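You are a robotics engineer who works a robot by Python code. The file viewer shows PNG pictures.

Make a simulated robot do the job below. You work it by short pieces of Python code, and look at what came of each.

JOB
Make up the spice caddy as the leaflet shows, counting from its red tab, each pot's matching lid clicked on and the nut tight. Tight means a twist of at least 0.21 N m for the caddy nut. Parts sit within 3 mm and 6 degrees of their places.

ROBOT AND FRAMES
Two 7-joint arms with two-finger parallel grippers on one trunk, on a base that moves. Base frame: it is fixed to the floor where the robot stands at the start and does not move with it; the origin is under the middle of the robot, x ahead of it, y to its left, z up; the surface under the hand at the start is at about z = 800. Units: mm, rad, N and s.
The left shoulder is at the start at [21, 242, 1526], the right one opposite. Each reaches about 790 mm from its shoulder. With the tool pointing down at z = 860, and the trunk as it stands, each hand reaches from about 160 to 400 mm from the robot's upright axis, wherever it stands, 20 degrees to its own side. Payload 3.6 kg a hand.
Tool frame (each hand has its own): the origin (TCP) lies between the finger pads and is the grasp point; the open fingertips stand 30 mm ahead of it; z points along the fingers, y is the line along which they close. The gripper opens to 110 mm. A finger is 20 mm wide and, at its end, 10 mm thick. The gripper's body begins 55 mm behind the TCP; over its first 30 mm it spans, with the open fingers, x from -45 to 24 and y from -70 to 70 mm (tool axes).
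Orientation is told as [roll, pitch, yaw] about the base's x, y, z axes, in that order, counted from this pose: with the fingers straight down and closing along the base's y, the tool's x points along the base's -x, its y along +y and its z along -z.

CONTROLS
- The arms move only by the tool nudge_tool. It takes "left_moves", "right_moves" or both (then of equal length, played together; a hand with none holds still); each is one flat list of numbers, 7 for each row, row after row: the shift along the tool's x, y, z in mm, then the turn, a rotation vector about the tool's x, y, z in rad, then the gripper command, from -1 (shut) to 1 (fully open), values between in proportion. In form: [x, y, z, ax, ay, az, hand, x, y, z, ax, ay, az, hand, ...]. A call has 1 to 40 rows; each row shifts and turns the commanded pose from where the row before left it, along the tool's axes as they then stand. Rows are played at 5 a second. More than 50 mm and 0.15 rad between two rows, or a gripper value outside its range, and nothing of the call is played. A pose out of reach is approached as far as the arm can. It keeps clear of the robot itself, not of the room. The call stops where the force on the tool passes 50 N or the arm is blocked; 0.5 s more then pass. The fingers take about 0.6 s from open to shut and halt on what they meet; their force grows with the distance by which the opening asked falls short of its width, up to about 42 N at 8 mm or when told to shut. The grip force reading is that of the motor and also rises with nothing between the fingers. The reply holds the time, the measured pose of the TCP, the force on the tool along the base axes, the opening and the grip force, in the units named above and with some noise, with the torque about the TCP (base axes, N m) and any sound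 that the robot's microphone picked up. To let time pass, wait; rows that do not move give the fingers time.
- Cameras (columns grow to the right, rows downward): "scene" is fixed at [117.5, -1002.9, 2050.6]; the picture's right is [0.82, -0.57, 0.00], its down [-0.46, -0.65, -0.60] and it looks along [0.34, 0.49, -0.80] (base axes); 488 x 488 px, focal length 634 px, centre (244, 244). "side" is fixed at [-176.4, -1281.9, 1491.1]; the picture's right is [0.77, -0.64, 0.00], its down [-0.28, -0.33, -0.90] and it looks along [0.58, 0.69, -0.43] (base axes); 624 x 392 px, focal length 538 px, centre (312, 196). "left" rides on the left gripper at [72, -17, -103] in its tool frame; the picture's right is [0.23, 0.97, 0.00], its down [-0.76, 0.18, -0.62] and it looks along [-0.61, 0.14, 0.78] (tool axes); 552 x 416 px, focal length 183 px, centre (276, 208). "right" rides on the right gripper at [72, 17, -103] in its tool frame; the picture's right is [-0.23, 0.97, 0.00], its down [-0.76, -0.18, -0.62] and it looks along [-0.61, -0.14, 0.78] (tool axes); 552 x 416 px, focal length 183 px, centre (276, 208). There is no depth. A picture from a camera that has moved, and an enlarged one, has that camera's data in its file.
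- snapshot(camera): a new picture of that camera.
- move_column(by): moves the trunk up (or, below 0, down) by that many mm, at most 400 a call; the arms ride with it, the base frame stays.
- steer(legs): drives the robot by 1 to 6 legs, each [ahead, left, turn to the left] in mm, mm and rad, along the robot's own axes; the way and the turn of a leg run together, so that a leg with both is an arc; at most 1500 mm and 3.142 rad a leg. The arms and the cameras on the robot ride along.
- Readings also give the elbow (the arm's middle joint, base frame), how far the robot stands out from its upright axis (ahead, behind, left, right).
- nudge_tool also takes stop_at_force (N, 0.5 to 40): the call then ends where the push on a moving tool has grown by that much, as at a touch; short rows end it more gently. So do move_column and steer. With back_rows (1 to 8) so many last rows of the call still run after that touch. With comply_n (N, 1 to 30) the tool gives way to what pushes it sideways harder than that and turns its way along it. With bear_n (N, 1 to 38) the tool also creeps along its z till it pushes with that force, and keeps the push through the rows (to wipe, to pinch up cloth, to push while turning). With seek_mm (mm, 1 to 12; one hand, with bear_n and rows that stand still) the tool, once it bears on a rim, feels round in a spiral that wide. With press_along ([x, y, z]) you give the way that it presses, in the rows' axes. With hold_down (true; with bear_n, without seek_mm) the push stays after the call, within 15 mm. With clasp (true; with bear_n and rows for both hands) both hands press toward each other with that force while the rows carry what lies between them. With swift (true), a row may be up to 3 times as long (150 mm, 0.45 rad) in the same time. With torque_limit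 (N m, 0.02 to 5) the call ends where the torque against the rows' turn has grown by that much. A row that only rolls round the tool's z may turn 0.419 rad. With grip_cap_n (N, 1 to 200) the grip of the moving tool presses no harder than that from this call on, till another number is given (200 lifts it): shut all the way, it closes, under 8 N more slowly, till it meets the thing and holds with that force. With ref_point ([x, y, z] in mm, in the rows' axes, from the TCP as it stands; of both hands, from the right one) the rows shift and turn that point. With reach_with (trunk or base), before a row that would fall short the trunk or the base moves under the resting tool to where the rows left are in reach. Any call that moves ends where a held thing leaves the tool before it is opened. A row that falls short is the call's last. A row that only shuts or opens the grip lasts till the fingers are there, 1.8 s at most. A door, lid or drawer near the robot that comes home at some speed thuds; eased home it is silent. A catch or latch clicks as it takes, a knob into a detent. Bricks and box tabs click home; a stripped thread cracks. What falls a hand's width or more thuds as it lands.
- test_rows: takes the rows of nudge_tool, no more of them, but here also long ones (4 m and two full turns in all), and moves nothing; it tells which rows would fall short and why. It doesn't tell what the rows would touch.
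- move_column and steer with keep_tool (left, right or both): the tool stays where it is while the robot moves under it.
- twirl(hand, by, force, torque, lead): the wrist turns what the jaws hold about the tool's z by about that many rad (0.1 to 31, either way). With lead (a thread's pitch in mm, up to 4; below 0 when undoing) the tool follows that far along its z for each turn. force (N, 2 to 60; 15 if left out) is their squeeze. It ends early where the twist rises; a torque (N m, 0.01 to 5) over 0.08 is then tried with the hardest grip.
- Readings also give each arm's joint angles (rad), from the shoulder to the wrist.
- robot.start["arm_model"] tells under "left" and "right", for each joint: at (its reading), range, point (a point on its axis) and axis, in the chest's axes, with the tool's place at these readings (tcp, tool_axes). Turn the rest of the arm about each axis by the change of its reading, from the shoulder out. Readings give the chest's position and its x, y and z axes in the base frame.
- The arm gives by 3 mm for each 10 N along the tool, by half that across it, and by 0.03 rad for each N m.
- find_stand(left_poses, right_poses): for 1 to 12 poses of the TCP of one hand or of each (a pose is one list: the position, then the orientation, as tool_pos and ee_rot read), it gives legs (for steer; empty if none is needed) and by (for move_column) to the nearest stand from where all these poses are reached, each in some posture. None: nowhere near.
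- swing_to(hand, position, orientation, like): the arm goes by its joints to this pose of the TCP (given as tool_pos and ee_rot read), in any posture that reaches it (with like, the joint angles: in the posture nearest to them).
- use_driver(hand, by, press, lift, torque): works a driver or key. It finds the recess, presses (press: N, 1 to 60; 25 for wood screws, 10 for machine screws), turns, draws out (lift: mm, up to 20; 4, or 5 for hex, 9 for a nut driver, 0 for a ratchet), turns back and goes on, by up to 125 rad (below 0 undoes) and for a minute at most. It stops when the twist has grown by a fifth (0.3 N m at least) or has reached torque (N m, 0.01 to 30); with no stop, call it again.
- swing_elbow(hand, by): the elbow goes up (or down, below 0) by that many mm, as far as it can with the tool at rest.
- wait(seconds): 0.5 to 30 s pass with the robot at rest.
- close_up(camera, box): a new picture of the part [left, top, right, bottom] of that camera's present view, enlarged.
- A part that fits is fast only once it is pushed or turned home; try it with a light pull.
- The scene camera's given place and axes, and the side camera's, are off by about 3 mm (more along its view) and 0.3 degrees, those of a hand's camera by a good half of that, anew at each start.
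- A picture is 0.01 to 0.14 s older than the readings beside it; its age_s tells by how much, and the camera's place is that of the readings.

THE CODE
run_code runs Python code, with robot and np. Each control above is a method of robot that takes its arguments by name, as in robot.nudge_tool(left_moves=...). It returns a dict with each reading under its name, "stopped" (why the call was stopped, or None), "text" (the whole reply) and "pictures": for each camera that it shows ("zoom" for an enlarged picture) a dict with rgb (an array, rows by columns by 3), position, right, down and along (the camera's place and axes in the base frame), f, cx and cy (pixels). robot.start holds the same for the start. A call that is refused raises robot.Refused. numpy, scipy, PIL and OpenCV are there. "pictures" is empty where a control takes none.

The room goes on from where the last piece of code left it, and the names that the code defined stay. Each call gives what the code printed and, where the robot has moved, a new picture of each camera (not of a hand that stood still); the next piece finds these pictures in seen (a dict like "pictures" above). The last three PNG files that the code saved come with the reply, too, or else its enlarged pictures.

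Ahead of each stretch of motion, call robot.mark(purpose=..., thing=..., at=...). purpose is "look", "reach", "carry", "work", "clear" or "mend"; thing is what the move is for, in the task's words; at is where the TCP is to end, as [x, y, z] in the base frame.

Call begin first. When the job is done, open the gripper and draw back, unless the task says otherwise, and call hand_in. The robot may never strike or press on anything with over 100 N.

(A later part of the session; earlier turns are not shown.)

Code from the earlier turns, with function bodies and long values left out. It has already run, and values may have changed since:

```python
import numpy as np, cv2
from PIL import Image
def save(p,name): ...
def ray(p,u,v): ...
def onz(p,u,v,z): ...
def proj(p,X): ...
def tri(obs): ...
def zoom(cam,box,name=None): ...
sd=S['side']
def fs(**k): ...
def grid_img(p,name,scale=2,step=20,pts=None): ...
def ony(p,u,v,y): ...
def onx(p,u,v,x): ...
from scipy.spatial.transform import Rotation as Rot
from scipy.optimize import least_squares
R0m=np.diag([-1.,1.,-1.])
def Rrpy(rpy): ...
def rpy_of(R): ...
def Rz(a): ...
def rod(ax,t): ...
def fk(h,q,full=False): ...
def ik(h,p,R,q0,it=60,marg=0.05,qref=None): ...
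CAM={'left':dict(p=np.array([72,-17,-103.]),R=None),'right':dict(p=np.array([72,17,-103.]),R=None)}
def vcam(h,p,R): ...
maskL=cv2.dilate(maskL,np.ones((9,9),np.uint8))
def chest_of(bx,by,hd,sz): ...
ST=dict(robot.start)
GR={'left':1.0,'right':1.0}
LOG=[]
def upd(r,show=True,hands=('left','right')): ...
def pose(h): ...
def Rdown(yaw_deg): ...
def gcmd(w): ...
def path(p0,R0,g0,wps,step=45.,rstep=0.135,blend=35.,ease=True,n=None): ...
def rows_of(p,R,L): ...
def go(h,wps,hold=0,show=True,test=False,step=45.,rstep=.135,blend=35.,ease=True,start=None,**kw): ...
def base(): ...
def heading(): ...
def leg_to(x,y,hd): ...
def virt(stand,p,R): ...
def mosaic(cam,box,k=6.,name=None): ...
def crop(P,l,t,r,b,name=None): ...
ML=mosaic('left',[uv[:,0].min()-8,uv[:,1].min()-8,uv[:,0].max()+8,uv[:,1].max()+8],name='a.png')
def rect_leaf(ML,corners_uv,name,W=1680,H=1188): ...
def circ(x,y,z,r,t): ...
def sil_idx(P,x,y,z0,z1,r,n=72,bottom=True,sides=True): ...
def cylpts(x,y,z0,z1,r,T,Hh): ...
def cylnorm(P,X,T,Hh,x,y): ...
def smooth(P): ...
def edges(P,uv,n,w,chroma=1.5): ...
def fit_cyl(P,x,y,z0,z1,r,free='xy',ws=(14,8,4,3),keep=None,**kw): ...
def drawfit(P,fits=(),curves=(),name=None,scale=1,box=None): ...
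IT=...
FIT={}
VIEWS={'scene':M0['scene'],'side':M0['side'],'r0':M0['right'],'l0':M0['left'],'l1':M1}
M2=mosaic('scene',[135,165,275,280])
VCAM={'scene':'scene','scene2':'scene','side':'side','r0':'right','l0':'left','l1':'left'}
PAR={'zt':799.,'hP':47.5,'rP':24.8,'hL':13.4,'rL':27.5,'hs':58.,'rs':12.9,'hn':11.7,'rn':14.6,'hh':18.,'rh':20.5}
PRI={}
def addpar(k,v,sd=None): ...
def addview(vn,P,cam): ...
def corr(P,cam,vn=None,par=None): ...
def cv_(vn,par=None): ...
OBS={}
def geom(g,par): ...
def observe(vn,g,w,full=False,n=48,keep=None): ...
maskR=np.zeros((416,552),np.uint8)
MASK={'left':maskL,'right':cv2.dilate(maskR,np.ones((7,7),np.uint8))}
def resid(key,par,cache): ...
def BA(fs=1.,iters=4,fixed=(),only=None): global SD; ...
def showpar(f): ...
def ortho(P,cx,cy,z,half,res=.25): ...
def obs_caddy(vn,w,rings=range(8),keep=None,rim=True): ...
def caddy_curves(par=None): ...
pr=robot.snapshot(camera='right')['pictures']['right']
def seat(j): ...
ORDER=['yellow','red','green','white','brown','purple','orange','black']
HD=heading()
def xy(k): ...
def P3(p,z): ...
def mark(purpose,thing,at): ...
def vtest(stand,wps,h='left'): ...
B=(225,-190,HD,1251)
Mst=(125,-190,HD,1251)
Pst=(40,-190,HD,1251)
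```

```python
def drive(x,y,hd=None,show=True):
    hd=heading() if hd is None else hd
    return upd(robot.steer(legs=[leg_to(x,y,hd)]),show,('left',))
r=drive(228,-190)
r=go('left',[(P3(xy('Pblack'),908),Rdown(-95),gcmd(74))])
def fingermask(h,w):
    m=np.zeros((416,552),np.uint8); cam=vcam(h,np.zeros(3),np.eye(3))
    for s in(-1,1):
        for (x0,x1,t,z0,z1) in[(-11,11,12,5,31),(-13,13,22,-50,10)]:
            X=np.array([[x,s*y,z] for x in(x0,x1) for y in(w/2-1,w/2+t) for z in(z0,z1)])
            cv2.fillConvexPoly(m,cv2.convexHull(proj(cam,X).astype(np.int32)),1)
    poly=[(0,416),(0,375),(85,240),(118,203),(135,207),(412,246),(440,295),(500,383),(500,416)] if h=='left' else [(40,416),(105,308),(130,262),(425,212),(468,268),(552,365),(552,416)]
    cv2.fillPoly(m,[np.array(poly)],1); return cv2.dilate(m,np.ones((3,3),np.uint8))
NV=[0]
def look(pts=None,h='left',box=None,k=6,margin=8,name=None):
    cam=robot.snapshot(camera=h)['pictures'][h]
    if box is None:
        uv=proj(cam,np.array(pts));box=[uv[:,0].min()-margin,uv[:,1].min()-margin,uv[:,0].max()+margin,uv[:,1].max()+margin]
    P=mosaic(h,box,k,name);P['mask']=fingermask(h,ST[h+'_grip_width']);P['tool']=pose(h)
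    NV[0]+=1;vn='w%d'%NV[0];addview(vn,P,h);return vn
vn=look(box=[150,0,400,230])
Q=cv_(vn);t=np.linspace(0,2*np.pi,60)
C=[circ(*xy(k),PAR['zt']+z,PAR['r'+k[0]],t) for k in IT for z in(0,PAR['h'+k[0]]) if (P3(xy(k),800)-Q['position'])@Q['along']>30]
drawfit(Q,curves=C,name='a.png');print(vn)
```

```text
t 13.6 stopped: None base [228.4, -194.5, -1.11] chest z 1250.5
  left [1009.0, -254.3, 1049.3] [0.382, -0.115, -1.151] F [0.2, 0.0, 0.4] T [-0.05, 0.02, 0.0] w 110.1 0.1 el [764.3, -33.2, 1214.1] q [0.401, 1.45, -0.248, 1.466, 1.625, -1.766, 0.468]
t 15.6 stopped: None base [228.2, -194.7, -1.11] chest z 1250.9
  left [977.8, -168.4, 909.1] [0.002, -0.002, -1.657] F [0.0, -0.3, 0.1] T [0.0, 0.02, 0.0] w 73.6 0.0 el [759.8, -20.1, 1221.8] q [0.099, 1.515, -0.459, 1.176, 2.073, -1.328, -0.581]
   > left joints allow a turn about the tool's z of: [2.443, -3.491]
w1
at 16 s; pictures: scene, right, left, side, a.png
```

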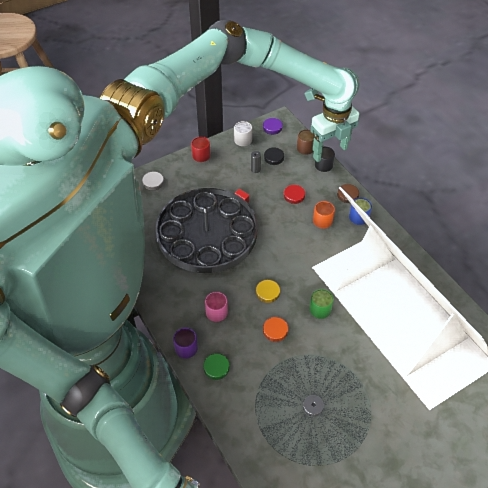

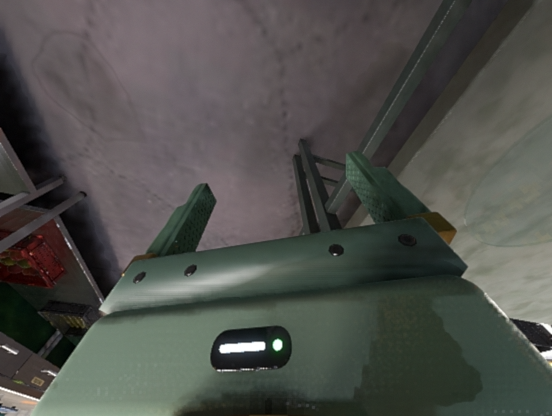

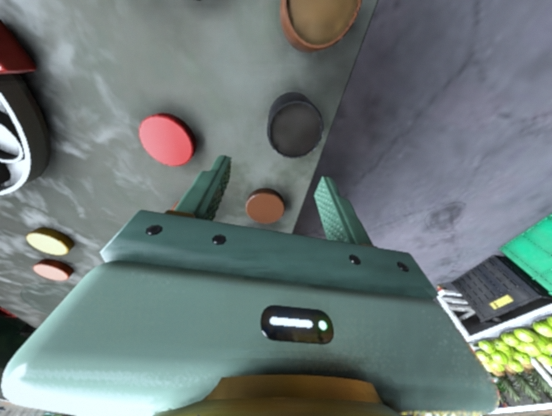

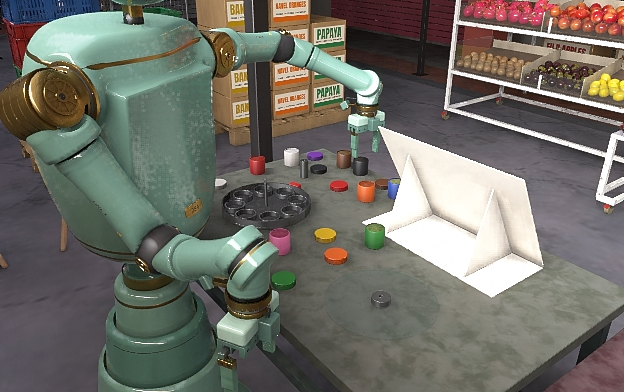

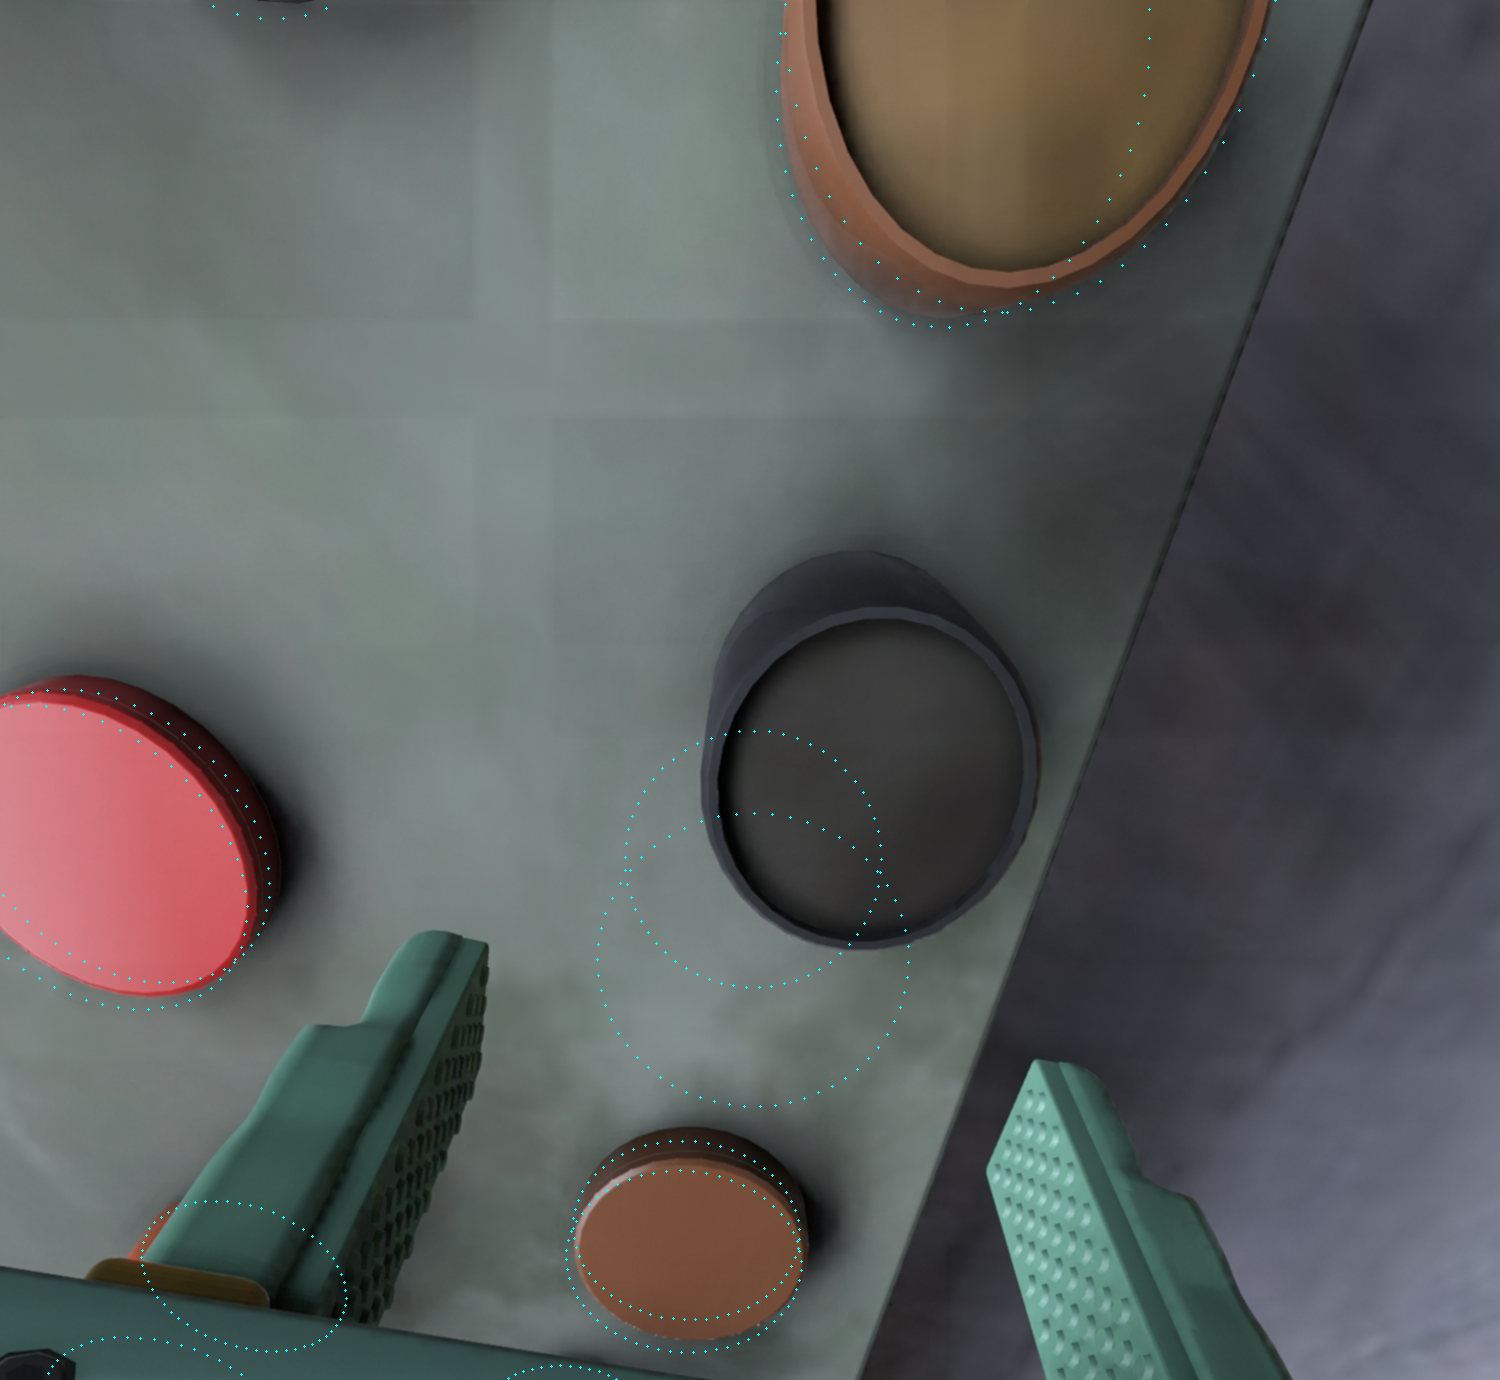

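```python
for k,v in dict(fP=1.,fL=1.,fs=.5,fn=.3,fh=.3).items(): addpar(k,v,.4)
def camM(P): return np.array([P['right'],P['down'],P['along']],float).T
def mnorm(P,E,N):
    m=np.c_[N,-(N[:,0]*(E[:,0]-P['cx'])+N[:,1]*(E[:,1]-P['cy']))/P['f']]@camM(P).T
    return m/np.linalg.norm(m,axis=1)[:,None]
def fil(g,par): return par['f'+g[1][0]] if g[0]=='item' else 0.
def surf(P,G,rho,T,Hh,E,N):
    x,y,a,b,r=G
    return cylpts(x,y,a+rho,b-rho,r-rho,T,Hh)+rho*mnorm(P,E,N)
def resid(key,par,cache):
    vn,g=key;o=OBS[key]
    if vn not in cache: cache[vn]=cv_(vn,par)
    P=cache[vn]
    return ((proj(P,surf(P,geom(g,par),fil(g,par),o['T'],o['H'],o['E'],o['N']))-o['E'])*o['N']).sum(1)*min(1,(np.linalg.norm(P3(geom(g,par)[:2],820)-P['position'])/450)**.7)
def sample(P,G,rho,w,n=48,cam=None,keep=None,chroma=3):
    x,y,a,b,r=G
    if (np.array([x,y,b])-P['position'])@P['along']<20: return
    if a==b: T=np.linspace(0,2*np.pi,n,endpoint=False);Hh=np.ones(n)
    else: T,Hh=sil_idx(P,x,y,a,b,r,n=n)
    X=cylpts(x,y,a,b,r,T,Hh);uv=proj(P,X);N=cylnorm(P,X,T,Hh,x,y);X=surf(P,G,rho,T,Hh,uv,N);uv=proj(P,X);E,ok,gm=edges(P,uv,N,w,chroma=chroma)
    if cam in('left','right'):
        u0=((uv-[P['cx'],P['cy']])*182.7/P['f']+[276,208]).astype(int).clip(0,[551,415])
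        ok&=P.get('mask',MASK[cam])[u0[:,1],u0[:,0]]==0
    if keep is not None: ok&=keep(P,uv,X)
    if ok.sum()<8: return
    return dict(T=T[ok],H=Hh[ok],E=E[ok],N=N[ok])
def observe(vn,g,w,n=48,keep=None):
    o=sample(cv_(vn),geom(g,PAR),fil(g,PAR),w,n,VCAM[vn],keep)
    if o is None: OBS.pop((vn,g),None)
    else: OBS[vn,g]=o
def locate(P,G,rho,cam=None,free='xy',ws=(20,12,6,4,3),n=72,keep=None):
    G=np.array(G,float);D={'x':[1,0,0,0,0],'y':[0,1,0,0,0],'z':[0,0,1,1,0],'r':[0,0,0,0,1],'b':[0,0,0,1,0]};D=np.array([D[c] for c in free],float)
    for w in ws:
        o=sample(P,G,rho,w,n,cam,keep)
        if o is None: return None
        f=lambda p:((proj(P,surf(P,G+p@D,rho,o['T'],o['H'],o['E'],o['N']))-o['E'])*o['N']).sum(1)
        s=least_squares(f,np.zeros(len(free)),loss='cauchy',f_scale=max(.8,w/4));G=G+s.x@D
    return dict(x=G[0],y=G[1],a=G[2],b=G[3],r=G[4],E=o['E'],res=s.fun,rms=float(np.median(np.abs(s.fun))),inl=float((np.abs(s.fun)<1.5).mean()),n=len(s.fun))
def show(v,lab=''): print(lab,'none' if v is None else '%.2f %.2f z %.2f..%.2f r %.2f rms %.2f inl %.2f n %d'%tuple(v[k] for k in('x','y','a','b','r','rms','inl','n')))
Q=cv_('w1'); p=onz(Q,870,776,847);print(p)
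addpar('Pblack2x',p[0]-1,30);addpar('Pblack2y',p[1]-2,30)
MS=mosaic('side',[230,140,410,215]);addview('side2',MS,'side')
for k in('Pblack2','Pbrown','Lblack','Lred','Pwhite','Lpurple','sleeve','Porange','Pred'):
    v=locate(cv_('side2'),geom(('item',k),PAR),fil(('item',k),PAR),ws=(10,6,4,3));show(v,k+str(xy(k)))
for w,fs_ in((22,12),(10,5),(5,2),(3,1.2)):
    for k in('Pblack2','Lred','Lbrown','Pbrown'): observe('w1',('item',k),w)
    observe('side2',('item','Pblack2'),min(w,5))
    BA(fs_,2)
for vn in('scene','side','r0','l0','l1'):
    for k in IT: observe(vn,('item',k) if k!='hub' else('top',k),2.5)
BA(1.,2)
showpar(lambda k:k[0] in'zhrf' or k.startswith('v_w1') or k.startswith('c_left') or k.startswith('Pblack') or k in('cx','cy'))
def overlay(vn,items,name='a.png',extra=(),**kw):
    Q=cv_(vn);t=np.linspace(0,2*np.pi,60);C=list(extra)
    for k in items:
        x,y,a,b,r=geom(('item',k),PAR);C+=[circ(x,y,a,r,t),circ(x,y,b,r,t)]
    return drawfit(Q,curves=C,name=name,**kw)
overlay('w1',['Pblack2','Lred','Lbrown','Pbrown']);
```

```text
[ 990.49 -133.76  847.  ]
Pblack2[ 989.49 -135.76] 989.65 -138.86 z 799.32..846.77 r 24.76 rms 0.68 inl 0.76 n 94
Pbrown[991.12 -57.81] 991.62 -57.26 z 799.32..846.77 r 24.76 rms 0.38 inl 0.93 n 94
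Lblack[896.78 -37.13] 896.96 -36.78 z 799.32..811.43 r 27.64 rms 0.37 inl 0.69 n 78
Lred[ 857.55 -178.94] 857.91 -178.56 z 799.32..811.43 r 27.64 rms 0.44 inl 0.71 n 78
Pwhite[866.57  68.15] 867.14 68.87 z 799.32..846.77 r 24.76 rms 0.71 inl 0.99 n 94
Lpurple[964.43  61.49] 964.53 61.82 z 799.32..811.43 r 27.64 rms 0.45 inl 0.71 n 78
sleeve[829.03 -44.72] 828.74 -44.93 z 799.32..855.61 r 12.94 rms 0.34 inl 0.76 n 96
Porange[ 865.64 -287.06] 866.48 -286.10 z 799.32..846.77 r 24.76 rms 0.46 inl 0.80 n 94
Pred[736.84  83.63] 737.61 84.87 z 799.32..846.77 r 24.76 rms 0.45 inl 0.77 n 94
{'scene': (1283, 0.3), 'side': (1967, 0.34), 'r0': (1237, 0.32), 'l0': (758, 0.53), 'l1': (593, 0.4), 'scene2': (778, 0.26), 'w1': (188, 1.59), 'side2': (70, 0.3)}
{'scene': (1283, 0.24), 'side': (1967, 0.33), 'r0': (1237, 0.29), 'l0': (758, 0.5), 'l1': (593, 0.31), 'scene2': (778, 0.25), 'w1': (198, 0.5), 'side2': (72, 0.22)}
{'scene': (1283, 0.23), 'side': (1967, 0.3), 'r0': (1237, 0.26), 'l0': (758, 0.42), 'l1': (593, 0.29), 'scene2': (778, 0.24), 'w1': (201, 0.23), 'side2': (72, 0.25)}
{'scene': (1283, 0.23), 'side': (1967, 0.29), 'r0': (1237, 0.25), 'l0': (758, 0.37), 'l1': (593, 0.27), 'scene2': (778, 0.24), 'w1': (202, 0.19), 'side2': (72, 0.23)}
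{'scene': (1305, 0.21), 'side': (1987, 0.31), 'r0': (1246, 0.22), 'l0': (767, 0.36), 'l1': (603, 0.28), 'scene2': (778, 0.22), 'w1': (202, 0.18), 'side2': (72, 0.3)}
{'zt': (796.64, 1.22), 'hP': (50.39, 0.18), 'rP': (24.92, 0.03), 'hL': (13.46, 0.18), 'rL': (27.65, 0.04), 'hs': (57.46, 0.35), 'rs': (12.99, 0.08), 'hn': (15.77, 0.32), 'rn': (14.13, 0.11), 'hh': (15.68, 0.18), 'rh': (21.15, 0.06), 'c_left_0': (1.15, 0.55), 'c_left_1': (0.46, 0.85), 'c_left_2': (-2.26, 0.96), 'c_left_3': (0.0011, 0.0009), 'c_left_4': (-0.0008, 0.001), 'c_left_5': (0.0034, 0.001), 'Pblackx': (980.23, 0.73), 'Pblacky': (-164.66, 0.73), 'hubx': (535.02, 0.56), 'huby': (-662.12, 0.58), 'cx': (606.09, 0.55), 'cy': (-148.37, 0.55), 'hr': (21.8, 0.11), 'ri': (25.52, 0.04), 'ro': (29.15, 0.04), 'hm': (26.34, 0.13), 'v_w1_0': (0.14, 0.47), 'v_w1_1': (0.65, 0.44), 'v_w1_2': (-0.79, 0.39), 'v_w1_3': (-0.0005, 0.0011), 'v_w1_4': (-0.0, 0.0011), 'v_w1_5': (0.001, 0.001), 'fP': (2.73, 0.16), 'fL': (0.49, 0.18), 'fs': (0.0349, 0.33), 'fn': (0.5, 0.36), 'fh': (0.3, 0.4), 'Pblack2x': (992.69, 0.72), 'Pblack2y': (-136.5, 0.73)}
at 16 s; pictures: a.png
```

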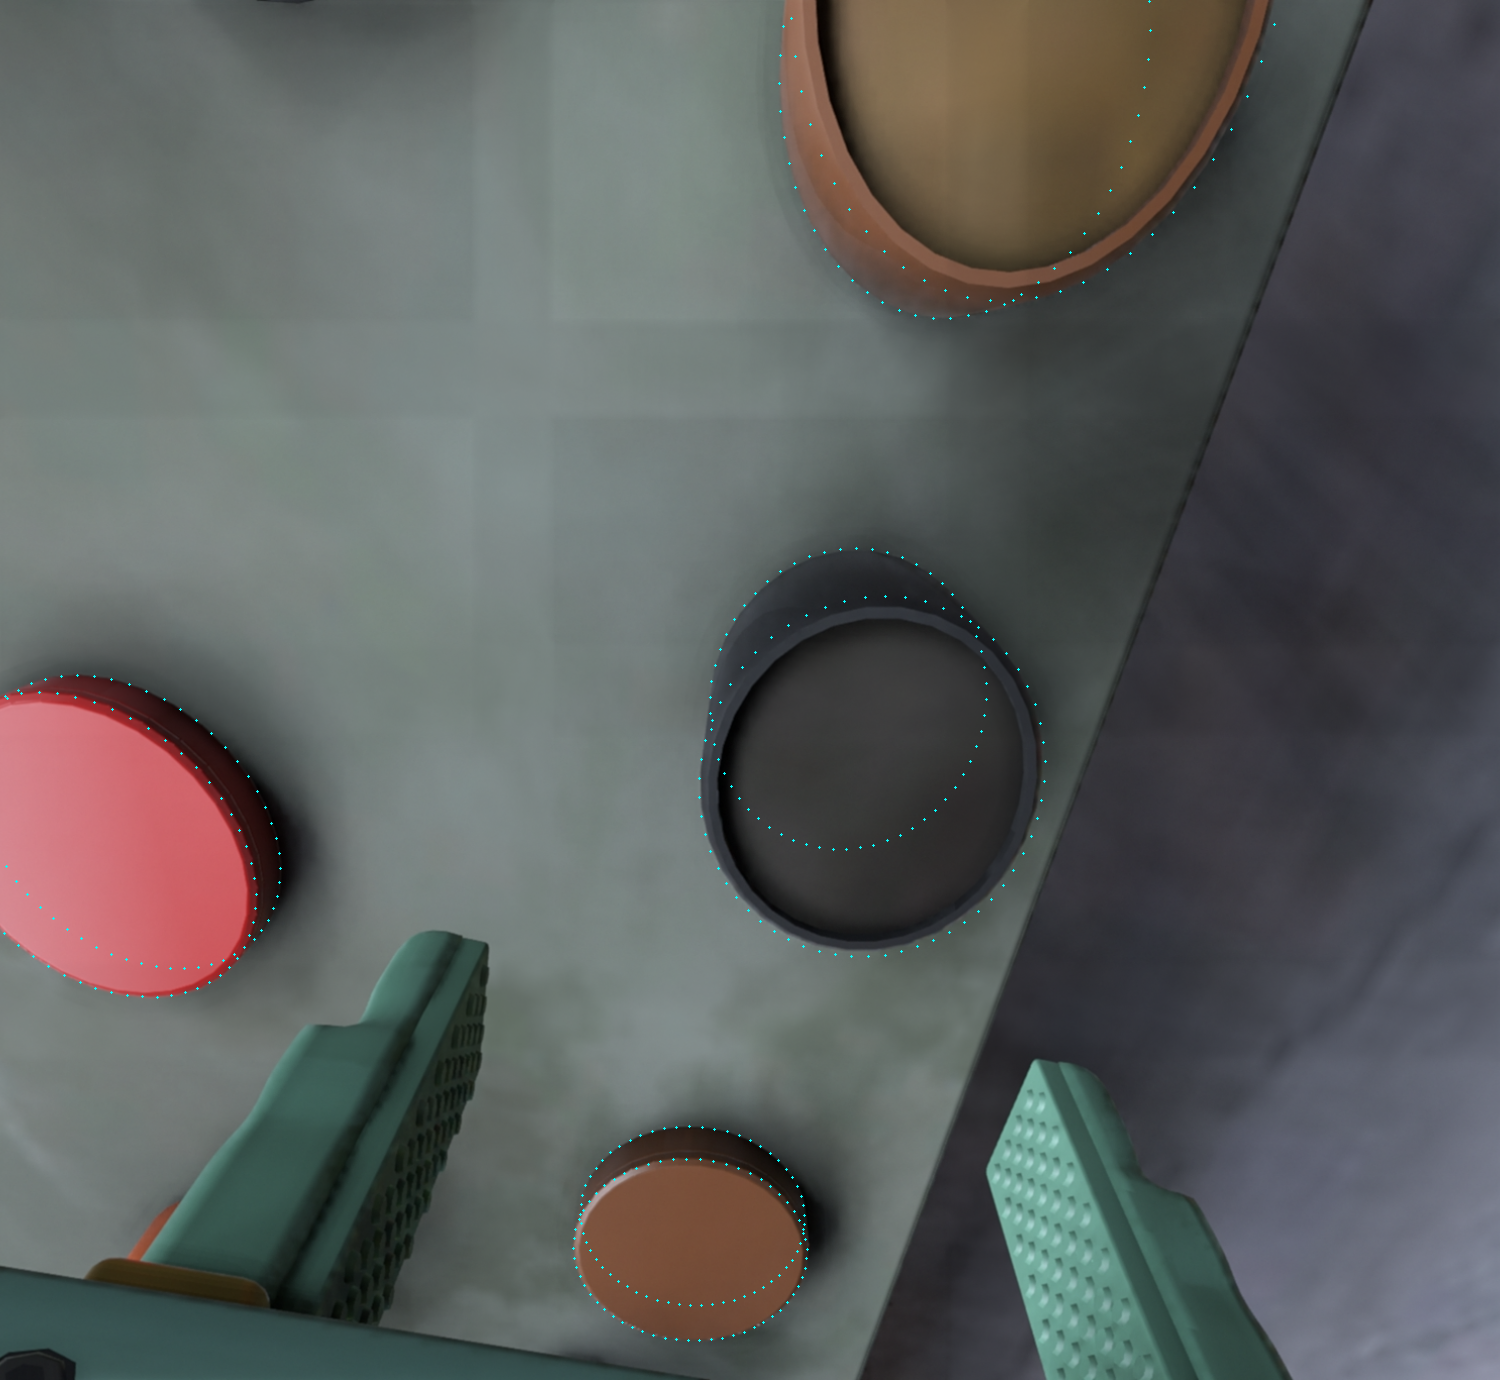

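```python
def patch(P,X_tool,half=70,s=3,nominal=True):
    cam=vcam('left',np.zeros(3),np.eye(3)); uv=(proj(cam,X_tool)-[276,208])*P['f']/182.7+[P['cx'],P['cy']]
    l,t=int(uv[0]-half),int(uv[1]-half); im=np.pad(P['rgb'],((200,200),(200,200),(0,0)))[t+200:t+200+2*half,l+200:l+200+2*half]
    im=np.clip(im.astype(float)*1.4,0,255).astype(np.uint8)
    print(l,t); return cv2.resize(im,None,fx=s,fy=s,interpolation=cv2.INTER_CUBIC)
a=np.hstack([patch(VIEWS['w1'],[0,-36.8,30],90),patch(VIEWS['w1'],[0,36.8,30],90)])
b=np.hstack([patch(VIEWS['l0'],[0,-55,30],90),patch(VIEWS['l1'],[0,55,30],90)])
Image.fromarray(np.vstack([a,b])).save('a.png')
```

```text
398 921
921 1030
1156 831
590 1054
at 16 s; pictures: a.png
```

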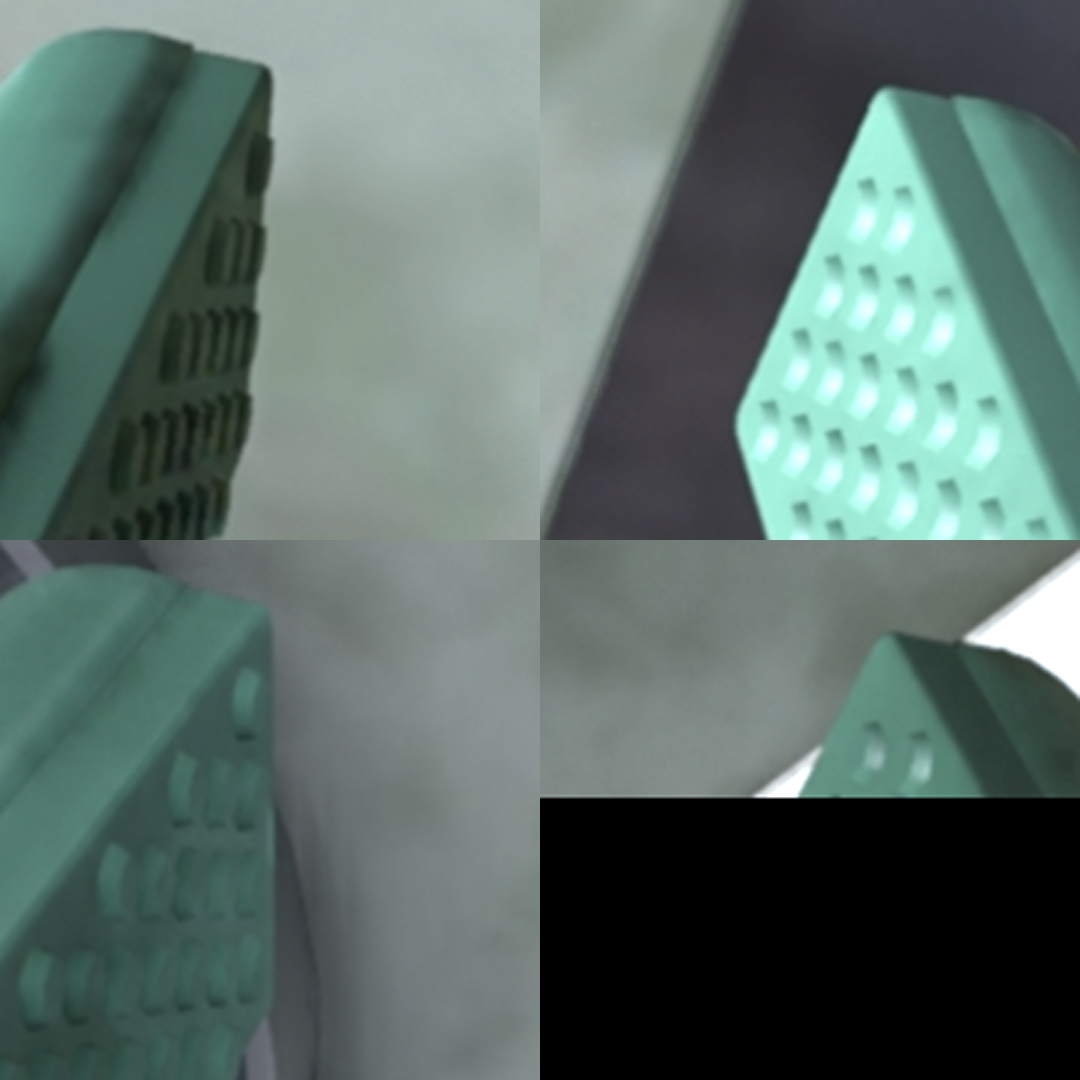

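```python
for vn,rd in(('l0',robot.start),('l1',LOG[0]),('leaf',LOG[1]),('w1',LOG[-1])):
    P=ML if vn=='leaf' else VIEWS[vn]; Rt=Rrpy(rd['left_ee_rot']); M=camM(P)
    Rc=M@CAM['left']['R'].T
    A=np.array(rd['chest axes']).T; pf,Rf=fk('left',np.array(rd['left_joint angles'])); pf=np.array(rd['chest position'])+A@pf
    print(vn,'tool',rd['left_tool_pos'],'from cam',P['position']-Rc@CAM['left']['p'],'fk',pf,'drot mrad',1000*Rot.from_matrix(Rc@Rt.T).as_rotvec(),1000*Rot.from_matrix(Rc@(A@Rf).T).as_rotvec())
for i in range(3):
    r=robot.snapshot(camera='left');P=r['pictures']['left'];print(P['position'],P['along'].round(4)*1000,[k for k in r],r.get('left_tool_pos'))
tips=[('w1',398+90.7,921+20.7,1,-73.6),('w1',921+114,1030+27.7,1,73.6),('w1',921+64.3,1030+141.7,-1,73.6),('l0',1156+90.7,831+22,1,-110.1),('l0',1156+91,831+157.3,-1,-110.1),('l1',590+114.7,1054+29.3,1,110.1)]
def tipres(p):
    out=[]
    for vn,u,v,sx,w in tips:
        P=VIEWS[vn];c=vcam('left',np.zeros(3),np.eye(3));M=camM(c);d=np.array([PAR['c_left_%d'%i] for i in range(6)])
        M2_=M@Rot.from_rotvec(d[3:]).as_matrix();Q=dict(position=c['position']+p[:3],right=M2_[:,0],down=M2_[:,1],along=M2_[:,2],f=P['f'],cx=P['cx'],cy=P['cy'])
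        out+=list(proj(Q,[sx*p[3],w/2+np.sign(w)*p[4],30])-[u,v])
    return out
s=least_squares(tipres,[0,0,0,10,0]);print(s.x,s.fun,'BA says',CAM['left']['R']@np.array([PAR['c_left_%d'%i] for i in range(3)]))
```

```text
l0 tool [393.4, 116.2, 1152.3] from cam [ 395.32  116.61 1152.01] fk [ 395.49  115.98 1152.34] drot mrad [ 0.  0. -0.] [ 1.58  0.06 -0.87]
l1 tool [464.6, -552.2, 1152.6] from cam [ 464.16 -551.94 1152.56] fk [ 464.35 -552.63 1152.61] drot mrad [-2.43 -3.15 -2.83] [ 0.35 -1.92 -2.8 ]
leaf tool [967.7, -312.6, 1324.7] from cam [ 966.91 -312.38 1324.45] fk [ 966.93 -312.6  1325.22] drot mrad [-0.24 -1.08 -1.18] [ 2.13  0.12 -2.62]
w1 tool [977.8, -168.4, 909.1] from cam [ 978.93 -166.29  906.64] fk [ 979.2  -167.17  909.07] drot mrad [-0.79 -1.22  1.02] [-1.52  0.17 -0.29]
[ 967.8  -92.8 1009.4] [  90.6 -617.6 -781.2] ['stopped', 'text', 'taken', 'pictures'] None
[ 967.8  -92.8 1009.4] [  90.6 -617.6 -781.2] ['stopped', 'text', 'taken', 'pictures'] None
[ 967.8  -92.8 1009.4] [  90.6 -617.6 -781.2] ['stopped', 'text', 'taken', 'pictures'] None
[ 2.53 -0.04 -5.29 10.05  1.52] [ 0.27  0.23  0.08  0.7  -0.06  1.06  0.13 -1.38  0.02 -0.93 -0.49  0.51] BA says [ 1.28  0.88 -2.05]
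at 16 s; pictures: none, as the robot has not moved
```

```python
# nominal mount: mean over the readings so far
Rs=[Rrpy(rd['left_ee_rot']).T@camM(P) for P,rd in((VIEWS['l0'],robot.start),(VIEWS['l1'],LOG[0]),(ML,LOG[1]),(VIEWS['w1'],LOG[-1]))]
Rm=Rot.from_matrix(np.array(Rs)).mean().as_matrix();rt=Rm[:,0].copy();rt[2]=0;rt/=np.linalg.norm(rt);al=Rm[:,2]-rt*(rt@Rm[:,2]);al/=np.linalg.norm(al)
CAM['left']['R']=np.array([rt,np.cross(al,rt),al]).T;print((CAM['left']['R'].T*1000).round())
def blend_view(P,rd,h='left'):
    c=vcam(h,np.array(rd[h+'_tool_pos']),Rrpy(rd[h+'_ee_rot']))
    M=Rot.from_matrix(np.array([camM(P),camM(c)])).mean().as_matrix()
    P.update(position=(np.array(P['position'])+c['position'])/2,right=M[:,0],down=M[:,1],along=M[:,2])
for vn,rd in(('l0',robot.start),('l1',LOG[0]),('w1',LOG[-1])): blend_view(VIEWS[vn],rd)
def addview(vn,P,cam):
    VIEWS[vn]=P;VCAM[vn]=cam
    if cam in('left','right'):
        for i in range(6): addpar('v_%s_%d'%(vn,i),0.,.7 if i<3 else .0012)
for vn in('l0','l1','w1','r0'):
    for i in range(6): PRI['v_%s_%d'%(vn,i)]=(0.,(.7 if i<3 else .0012)*(1.4 if vn=='r0' else 1))
def look(pts=None,h='left',box=None,k=6,margin=8,name=None):
    cam=robot.snapshot(camera=h)['pictures'][h]
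    if box is None:
        uv=proj(cam,np.array(pts));box=[uv[:,0].min()-margin,uv[:,1].min()-margin,uv[:,0].max()+margin,uv[:,1].max()+margin]
    P=mosaic(h,box,k,name);P['mask']=fingermask(h,ST[h+'_grip_width']);blend_view(P,ST,h);P['rd']=dict(ST)
    NV[0]+=1;vn='w%d'%NV[0];addview(vn,P,h);return vn
def mount(par=None,h='left'):
    par=par or PAR;d=np.array([par['c_%s_%d'%(h,i)] for i in range(6)]);M=CAM[h]['R']
    return CAM[h]['p']+M@d[:3],M@Rot.from_rotvec(d[3:]).as_matrix()
def tool_of(vn):
    Q=cv_(vn);p,M=mount(h=VCAM[vn]);R=camM(Q)@M.T;return Q['position']-R@p,R
addpar('txa',10,.5);addpar('tpad',.8,.6);addpar('tz',30,.6);addpar('fPb',2.7,1.);addpar('fPt',2.,1.);addpar('riP',22,1.)
def fil(g,par,Hh=None):
    if g[0]!='item': return 0.
    if g[1][0]=='P':
        return (par['fPt']+par['fPb'])/2 if Hh is None else np.where(Hh>.5,par['fPt'],par['fPb'])
    return par['f'+g[1][0]]
def surf(P,G,rho,T,Hh,E,N):
    x,y,a,b,r=G;rho=np.zeros_like(T)+rho
    return cylpts(x,y,a+rho,b-rho,r-rho,T,Hh)+rho[:,None]*mnorm(P,E,N)
_geom0=geom
def geom(g,par):
    if g[0]=='mouth': z=par['zt']+par['hP'];return par[g[1]+'x'],par[g[1]+'y'],z,z,par['riP']
    return _geom0(g,par)
def resid(key,par,cache):
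    vn,g=key;o=OBS[key]
    if g[0]=='tips':
        p,M=mount(par);out=[]
        for v,u,w_,sx,w in tips:
            P=VIEWS[v];out+=list(proj(dict(position=p,right=M[:,0],down=M[:,1],along=M[:,2],f=P['f'],cx=P['cx'],cy=P['cy']),[sx*par['txa'],w/2+np.sign(w)*par['tpad'],par['tz']])-[u,w_])
        return np.repeat(np.array(out),3)*.5
    if vn not in cache: cache[vn]=cv_(vn,par)
    P=cache[vn];G=geom(g,par)
    return ((proj(P,surf(P,G,fil(g,par,o['H']),o['T'],o['H'],o['E'],o['N']))-o['E'])*o['N']).sum(1)*min(1,(np.linalg.norm(P3(G[:2],820)-P['position'])/450)**.7)
OBS['tips',('tips',)]={}
BA(3,2);BA(1,3)
for k in('Pblack2','Pbrown'): observe('w1',('mouth',k),5)
BA(1,3)
showpar(lambda k:k[0] in'zhrft' or k.startswith('v_w1') or k.startswith('c_left') or k.startswith('Pblack2') or k in('cx','cy'))
p0,R0_=tool_of('w1');print(p0,rpy_of(R0_)*1000,mount()[0],'pot in tool',R0_.T@(P3(xy('Pblack2'),PAR['zt']+PAR['hP'])-p0))
```

```text
[[ 227.  974.    0.]
 [-762.  178. -623.]
 [-607.  141.  782.]]
{'scene': (1305, 0.22), 'side': (1987, 0.31), 'r0': (1246, 0.26), 'l0': (767, 0.44), 'l1': (603, 0.29), 'scene2': (778, 0.25), 'w1': (202, 0.2), 'side2': (72, 0.27), 'tips': (36, 0.31)}
{'scene': (1305, 0.2), 'side': (1987, 0.29), 'r0': (1246, 0.21), 'l0': (767, 0.35), 'l1': (603, 0.25), 'scene2': (778, 0.22), 'w1': (202, 0.17), 'side2': (72, 0.29), 'tips': (36, 0.2)}
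{'scene': (1305, 0.2), 'side': (1987, 0.29), 'r0': (1246, 0.2), 'l0': (767, 0.31), 'l1': (603, 0.26), 'scene2': (778, 0.21), 'w1': (273, 0.18), 'side2': (72, 0.28), 'tips': (36, 0.2)}
{'zt': (798.05, 0.96), 'hP': (50.78, 0.18), 'rP': (24.9, 0.03), 'hL': (13.78, 0.21), 'rL': (27.63, 0.04), 'hs': (57.55, 0.34), 'rs': (12.96, 0.08), 'hn': (16.3, 0.29), 'rn': (14.15, 0.09), 'hh': (15.86, 0.2), 'rh': (21.12, 0.06), 'c_left_0': (0.26, 0.18), 'c_left_1': (0.52, 0.37), 'c_left_2': (-2.76, 0.84), 'c_left_3': (0.001, 0.0009), 'c_left_4': (-0.0011, 0.0009), 'c_left_5': (0.0034, 0.0009), 'hubx': (534.17, 0.56), 'huby': (-662.02, 0.65), 'cx': (605.14, 0.48), 'cy': (-149.21, 0.47), 'hr': (22.02, 0.13), 'ri': (25.48, 0.04), 'ro': (29.1, 0.04), 'hm': (26.42, 0.14), 'v_w1_0': (0.1, 0.6), 'v_w1_1': (0.37, 0.51), 'v_w1_2': (-0.69, 0.49), 'v_w1_3': (0.0001, 0.001), 'v_w1_4': (0.0002, 0.0009), 'v_w1_5': (0.0005, 0.0009), 'fP': (1.0, 0.4), 'fL': (0.8, 0.2), 'fs': (0.09, 0.32), 'fn': (0.22, 0.37), 'fh': (0.3, 0.4), 'Pblack2x': (991.19, 0.64), 'Pblack2y': (-137.21, 0.63), 'txa': (9.87, 0.13), 'tpad': (0.63, 0.28), 'tz': (30.18, 0.56), 'fPb': (3.11, 0.21), 'fPt': (3.21, 0.22), 'riP': (22.31, 0.06)}
[ 978.4  -167.11  908.58] [    2.1     -1.59 -1656.36] [  73.34  -17.04 -105.48] pot in tool [30.98 10.06 59.72]
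at 16 s; pictures: none, as the robot has not moved
```

```python
def grip(h,w,n=3,show=True,**kw):
    g=gcmd(w);g0=GR[h];rows=[]
    for i in range(n): rows+=[0,0,0,0,0,0,float(g0+(g-g0)*min(1,(i+1)/max(1,n-1)))]
    r=robot.nudge_tool(**{h+'_moves':rows},**kw);GR[h]=g;return upd(r,show,(h,))
c=xy('Pblack2');R=Rdown(-95)
mark('reach','black pot',P3(c,858))
r=go('left',[(P3(c,893),R,gcmd(68)),(P3(c,858),R,gcmd(66))],start=tool_of('w1'),step=22,blend=14,stop_at_force=None) if False else go('left',[(P3(c,893),R,gcmd(68)),(P3(c,858),R,gcmd(66))],start=tool_of('w1'),step=22,blend=14)
r=grip('left',43)
def around(G,n=12):
    x,y,a,b,r=G;t=np.linspace(0,2*np.pi,n);return np.vstack([circ(x,y,a,r,t),circ(x,y,b,r,t)])
vn=look(around(geom(('item','Pblack2'),PAR)),margin=25)
overlay(vn,['Pblack2']);print(vn)
```

```text
t 17.2 stopped: None base [228.2, -194.7, -1.11] chest z 1250.9
  left [990.8, -137.8, 857.5] [0.004, 0.004, -1.656] F [0.4, 0.5, 0.3] T [-0.03, -0.01, -0.02] w 66.0 0.0 el [756.7, -25.8, 1173.6] q [0.152, 1.361, -0.466, 0.965, 1.993, -1.316, -0.737]
   > left joints allow a turn about the tool's z of: [2.269, -3.665]
t 18.6 stopped: None base [228.2, -194.7, -1.11] chest z 1250.9
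  left [990.8, -137.6, 857.9] [0.002, 0.004, -1.656] F [-0.5, 0.0, 1.6] T [0.03, -0.03, 0.02] w 48.8 24.9 el [753.0, -30.5, 1172.3] q [0.154, 1.361, -0.466, 0.963, 1.993, -1.319, -0.737]
   > left joints allow a turn about the tool's z of: [2.269, -3.665]
w2
at 19 s; pictures: scene, left, side, a.png
```

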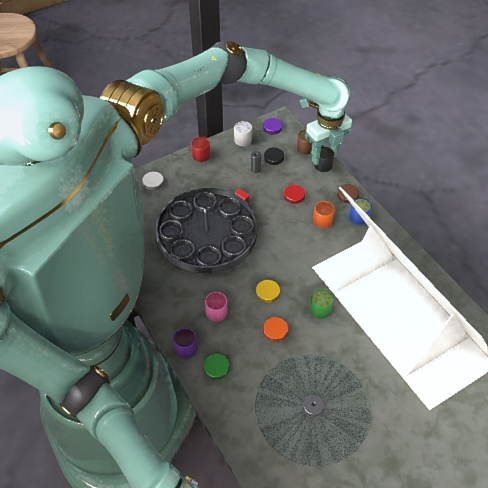

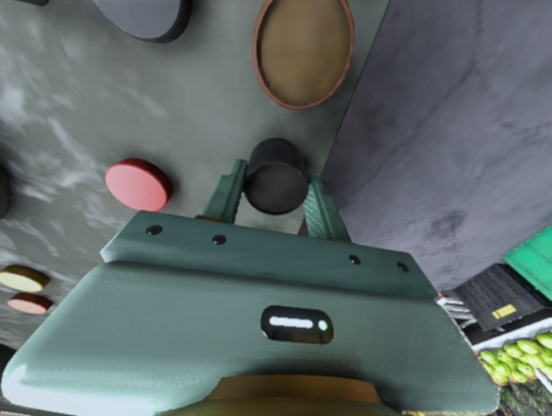

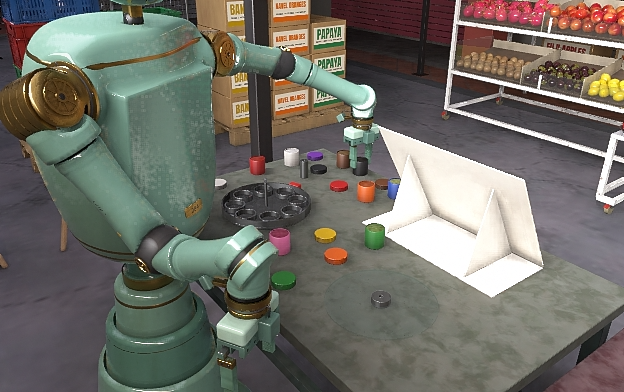

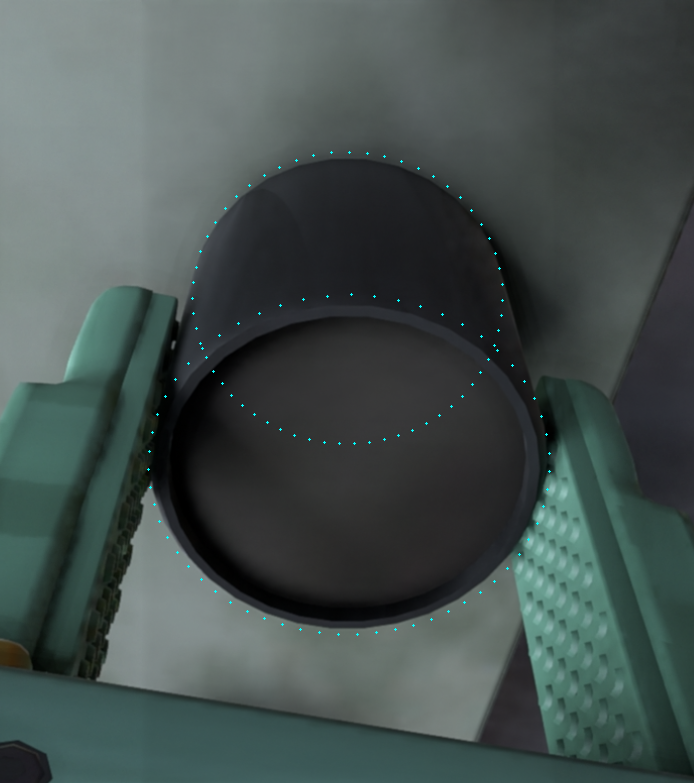

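```python
s=seat(7);R=Rdown(-95);p,_=pose('left')
W=[(P3(p,915),R,None),(P3(s,915),R,None),(P3(s,892),R,None)]
r=go('left',W,test=True,step=40)
if 'every row' in r['text']:
    mark('carry','black pot',P3(s,864))
    r=go('left',W,step=40,blend=25)
    vn=look(box=[40,20,400,260])
    Q=cv_(vn);drawfit(Q,curves=caddy_curves(),name='a.png');print(vn)
```

```text
11 rows: every row is in reach
t 21.2 stopped: None base [228.3, -194.7, -1.11] chest z 1250.4
  left [680.0, -190.7, 892.5] [-0.002, -0.004, -1.665] F [-0.1, 0.4, -0.3] T [0.0, 0.02, -0.02] w 48.8 25.2 el [759.2, -47.3, 1324.5] q [-0.262, 1.915, -0.67, 2.393, 1.082, -0.761, 0.752]
   > left joints allow a turn about the tool's z of: [5.411, -2.269]
w3
at 21 s; pictures: scene, left, side
```

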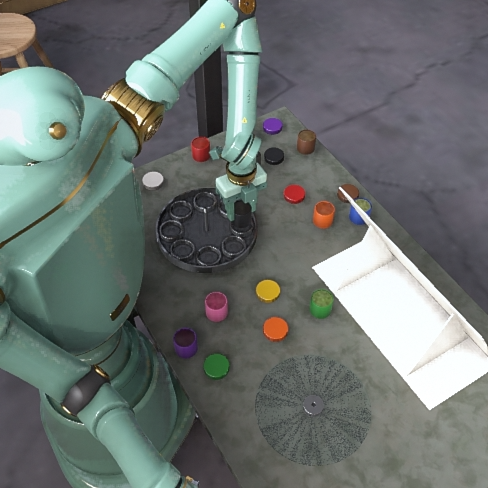

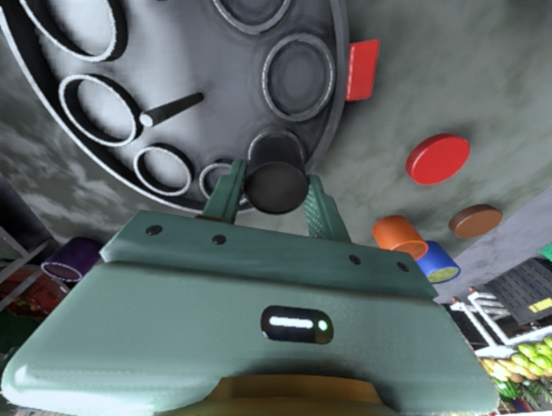

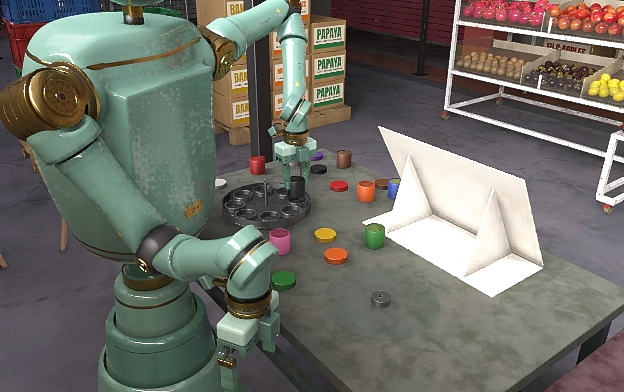

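```python
def toolcam(vn,tilt=(0,0)):
    """camera in the upright tool frame (z up, origin at the TCP), optionally in the frame of a tilted part"""
    P=VIEWS[vn];smooth(P);p,M=mount(h=VCAM[vn]);A=Rot.from_rotvec([tilt[0],tilt[1],0]).as_matrix().T@R0m;Q=dict(P);M=A@M
    Q.update(position=A@p,right=M[:,0],down=M[:,1],along=M[:,2]);return Q
def held(vn,kind,ztop,free_tilt=True,ws=(10,6,4,3),x0=(0,0),ztsd=3.):
    hgt,r=PAR['h'+kind],PAR['r'+kind];p=np.array([x0[0],x0[1],ztop,0,0.]);g=('item',kind+'_')
    def Gs(p):
        L=[((p[0],p[1],p[2]-hgt,p[2],r),True)]
        if kind=='P': L.append(((p[0],p[1],p[2],p[2],PAR['riP']),False))
        if kind in HOLE: L.append(((p[0],p[1],p[2],p[2],HOLE[kind]),False))
        return L
    for w in ws:
        Q=toolcam(vn,p[3:]);O=[sample(Q,G,fil(g,PAR) if s else 0,w,96 if s else 48,VCAM[vn] if s else None) for G,s in Gs(p)]
        def f(p,pr=True):
            Q=toolcam(vn,p[3:]);out=[]
            for (G,s),o in zip(Gs(p),O):
                if o is not None: out+=list(((proj(Q,surf(Q,G,fil(g,PAR,o['H']) if s else 0,o['T'],o['H'],o['E'],o['N']))-o['E'])*o['N']).sum(1))
            return np.array(out+([p[3]/.004,p[4]/(.02 if free_tilt else .002),(p[2]-ztop)/ztsd] if pr else []))
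        s_=least_squares(f,p,loss=lambda z:cauchy_obs(z,max(1,w/3),3),x_scale=[1,1,1,.01,.01]);p=s_.x
    rr=f(p,False);Rt=Rot.from_rotvec([p[3],p[4],0]).as_matrix()
    top=R0m@Rt@p[:3];bot=R0m@Rt@(p[:3]-[0,0,hgt])
    print('held',kind,'top',top,'bottom',bot,'tilt deg',np.degrees(p[3:]),'rms %.2f inl %.2f n %d'%(np.median(np.abs(rr)),(np.abs(rr)<1.5).mean(),len(rr)))
    return dict(top=top,bot=bot,p=p,E=np.vstack([o['E'] for o in O if o is not None]),res=rr)
HOLE={}
def cauchy_obs(z,fs,npri):
    c=fs*fs;r=np.array([c*np.log1p(z/c),1/(1+z/c),-1/c/(1+z/c)**2])
    if npri: r[0,-npri:]=z[-npri:];r[1,-npri:]=1;r[2,-npri:]=0
    return r
def notheld(vn,kind,ztop):
    Q=toolcam(vn);hull=cv2.convexHull(proj(Q,around((0,0,ztop-PAR['h'+kind],ztop,PAR['r'+kind]+1.2),40)).astype(np.float32))
    return lambda P,uv,X:np.array([cv2.pointPolygonTest(hull,(float(u),float(v)),False)<0 for u,v in uv])
def show_view(vn,curves=(),H=None,name='a.png',box=None,maxw=1300):
    im=drawfit(cv_(vn),curves=curves)
    if H is not None:
        for e,rr in zip(H['E'],H['res']): cv2.circle(im,tuple(np.round(e-.5).astype(int).tolist()),2,(0,255,0) if abs(rr)<1.5 else (255,0,255),-1)
    if box is not None: im=im[max(0,int(box[1])):int(box[3]),max(0,int(box[0])):int(box[2])]
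    if im.shape[1]>maxw: im=cv2.resize(im,None,fx=maxw/im.shape[1],fy=maxw/im.shape[1],interpolation=cv2.INTER_AREA)
    Image.fromarray(im).save(name)
def viewonly(vn): return lambda k:k.startswith('v_%s_'%vn)
H=held('w2','P',-9);H=held('w3','P',-9)
kp=notheld('w3','P',-9)
for w,fs_ in((12,8),(8,4),(5,2),(3.5,1.2)):
    obs_caddy('w3',w,keep=kp);BA(fs_,2,only=viewonly('w3'))
BA(1,3)
showpar(lambda k:k[0] in'zhr' or k.startswith('v_w3') or k.startswith('c_left') or k in('cx','cy','ca','cR','mi','mo'))
p0,R0_=tool_of('w3');print(p0,rpy_of(R0_)*1000,'pot bottom',p0+R0_@H['bot'],'seat',seat(7))
show_view('w3',caddy_curves(),H,box=(500,0,2100,1300),maxw=1600)
```

```text
held P top [ 0.11 -0.08  8.53] bottom [-0.31 -0.03 59.31] tilt deg [ 0.05 -0.47] rms 0.40 inl 0.95 n 125
held P top [ 0.21 -0.11  8.61] bottom [-0.14 -0.14 59.38] tilt deg [-0.03 -0.39] rms 0.50 inl 0.89 n 121
{'scene': (1305, 0.2), 'side': (1987, 0.29), 'r0': (1246, 0.2), 'l0': (767, 0.31), 'l1': (603, 0.26), 'scene2': (778, 0.21), 'w1': (273, 0.18), 'side2': (72, 0.28), 'tips': (36, 0.2), 'w3': (304, 1.03)}
{'scene': (1305, 0.2), 'side': (1987, 0.29), 'r0': (1246, 0.2), 'l0': (767, 0.31), 'l1': (603, 0.26), 'scene2': (778, 0.21), 'w1': (273, 0.18), 'side2': (72, 0.28), 'tips': (36, 0.2), 'w3': (304, 0.9)}
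{'scene': (1305, 0.2), 'side': (1987, 0.29), 'r0': (1246, 0.2), 'l0': (767, 0.31), 'l1': (603, 0.26), 'scene2': (778, 0.21), 'w1': (273, 0.18), 'side2': (72, 0.28), 'tips': (36, 0.2), 'w3': (306, 0.84)}
{'scene': (1305, 0.2), 'side': (1987, 0.29), 'r0': (1246, 0.2), 'l0': (767, 0.31), 'l1': (603, 0.26), 'scene2': (778, 0.21), 'w1': (273, 0.18), 'side2': (72, 0.28), 'tips': (36, 0.2), 'w3': (305, 0.7)}
{'scene': (1305, 0.2), 'side': (1987, 0.28), 'r0': (1246, 0.21), 'l0': (767, 0.31), 'l1': (603, 0.25), 'scene2': (778, 0.2), 'w1': (273, 0.18), 'side2': (72, 0.28), 'tips': (36, 0.19), 'w3': (305, 0.52)}
{'zt': (797.89, 0.9), 'hP': (50.79, 0.18), 'rP': (24.9, 0.03), 'hL': (13.79, 0.21), 'rL': (27.64, 0.04), 'hs': (57.58, 0.34), 'rs': (12.96, 0.08), 'hn': (16.31, 0.29), 'rn': (14.18, 0.09), 'hh': (15.89, 0.2), 'rh': (21.12, 0.06), 'c_left_0': (0.26, 0.17), 'c_left_1': (0.53, 0.37), 'c_left_2': (-2.69, 0.81), 'c_left_3': (0.0012, 0.0008), 'c_left_4': (-0.0011, 0.0009), 'c_left_5': (0.0034, 0.0009), 'hubx': (534.17, 0.53), 'huby': (-662.08, 0.63), 'cx': (605.15, 0.41), 'cy': (-149.23, 0.44), 'ca': (0.26, 0.0009), 'cR': (88.06, 0.08), 'hr': (22.07, 0.13), 'ri': (25.54, 0.03), 'ro': (29.06, 0.04), 'hm': (26.34, 0.14), 'mi': (121.93, 0.12), 'mo': (126.02, 0.12), 'riP': (22.32, 0.05), 'v_w3_0': (-0.0103, 0.42), 'v_w3_1': (0.12, 0.4), 'v_w3_2': (-0.16, 0.39), 'v_w3_3': (0.0, 0.001), 'v_w3_4': (-0.0, 0.0009), 'v_w3_5': (0.0002, 0.0008)}
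[ 680.46 -190.58  893.11] [   -1.75    -4.45 -1665.09] pot bottom [ 680.18 -190.95  833.73] seat [ 681.54 -193.03]
at 21 s; pictures: a.png
```

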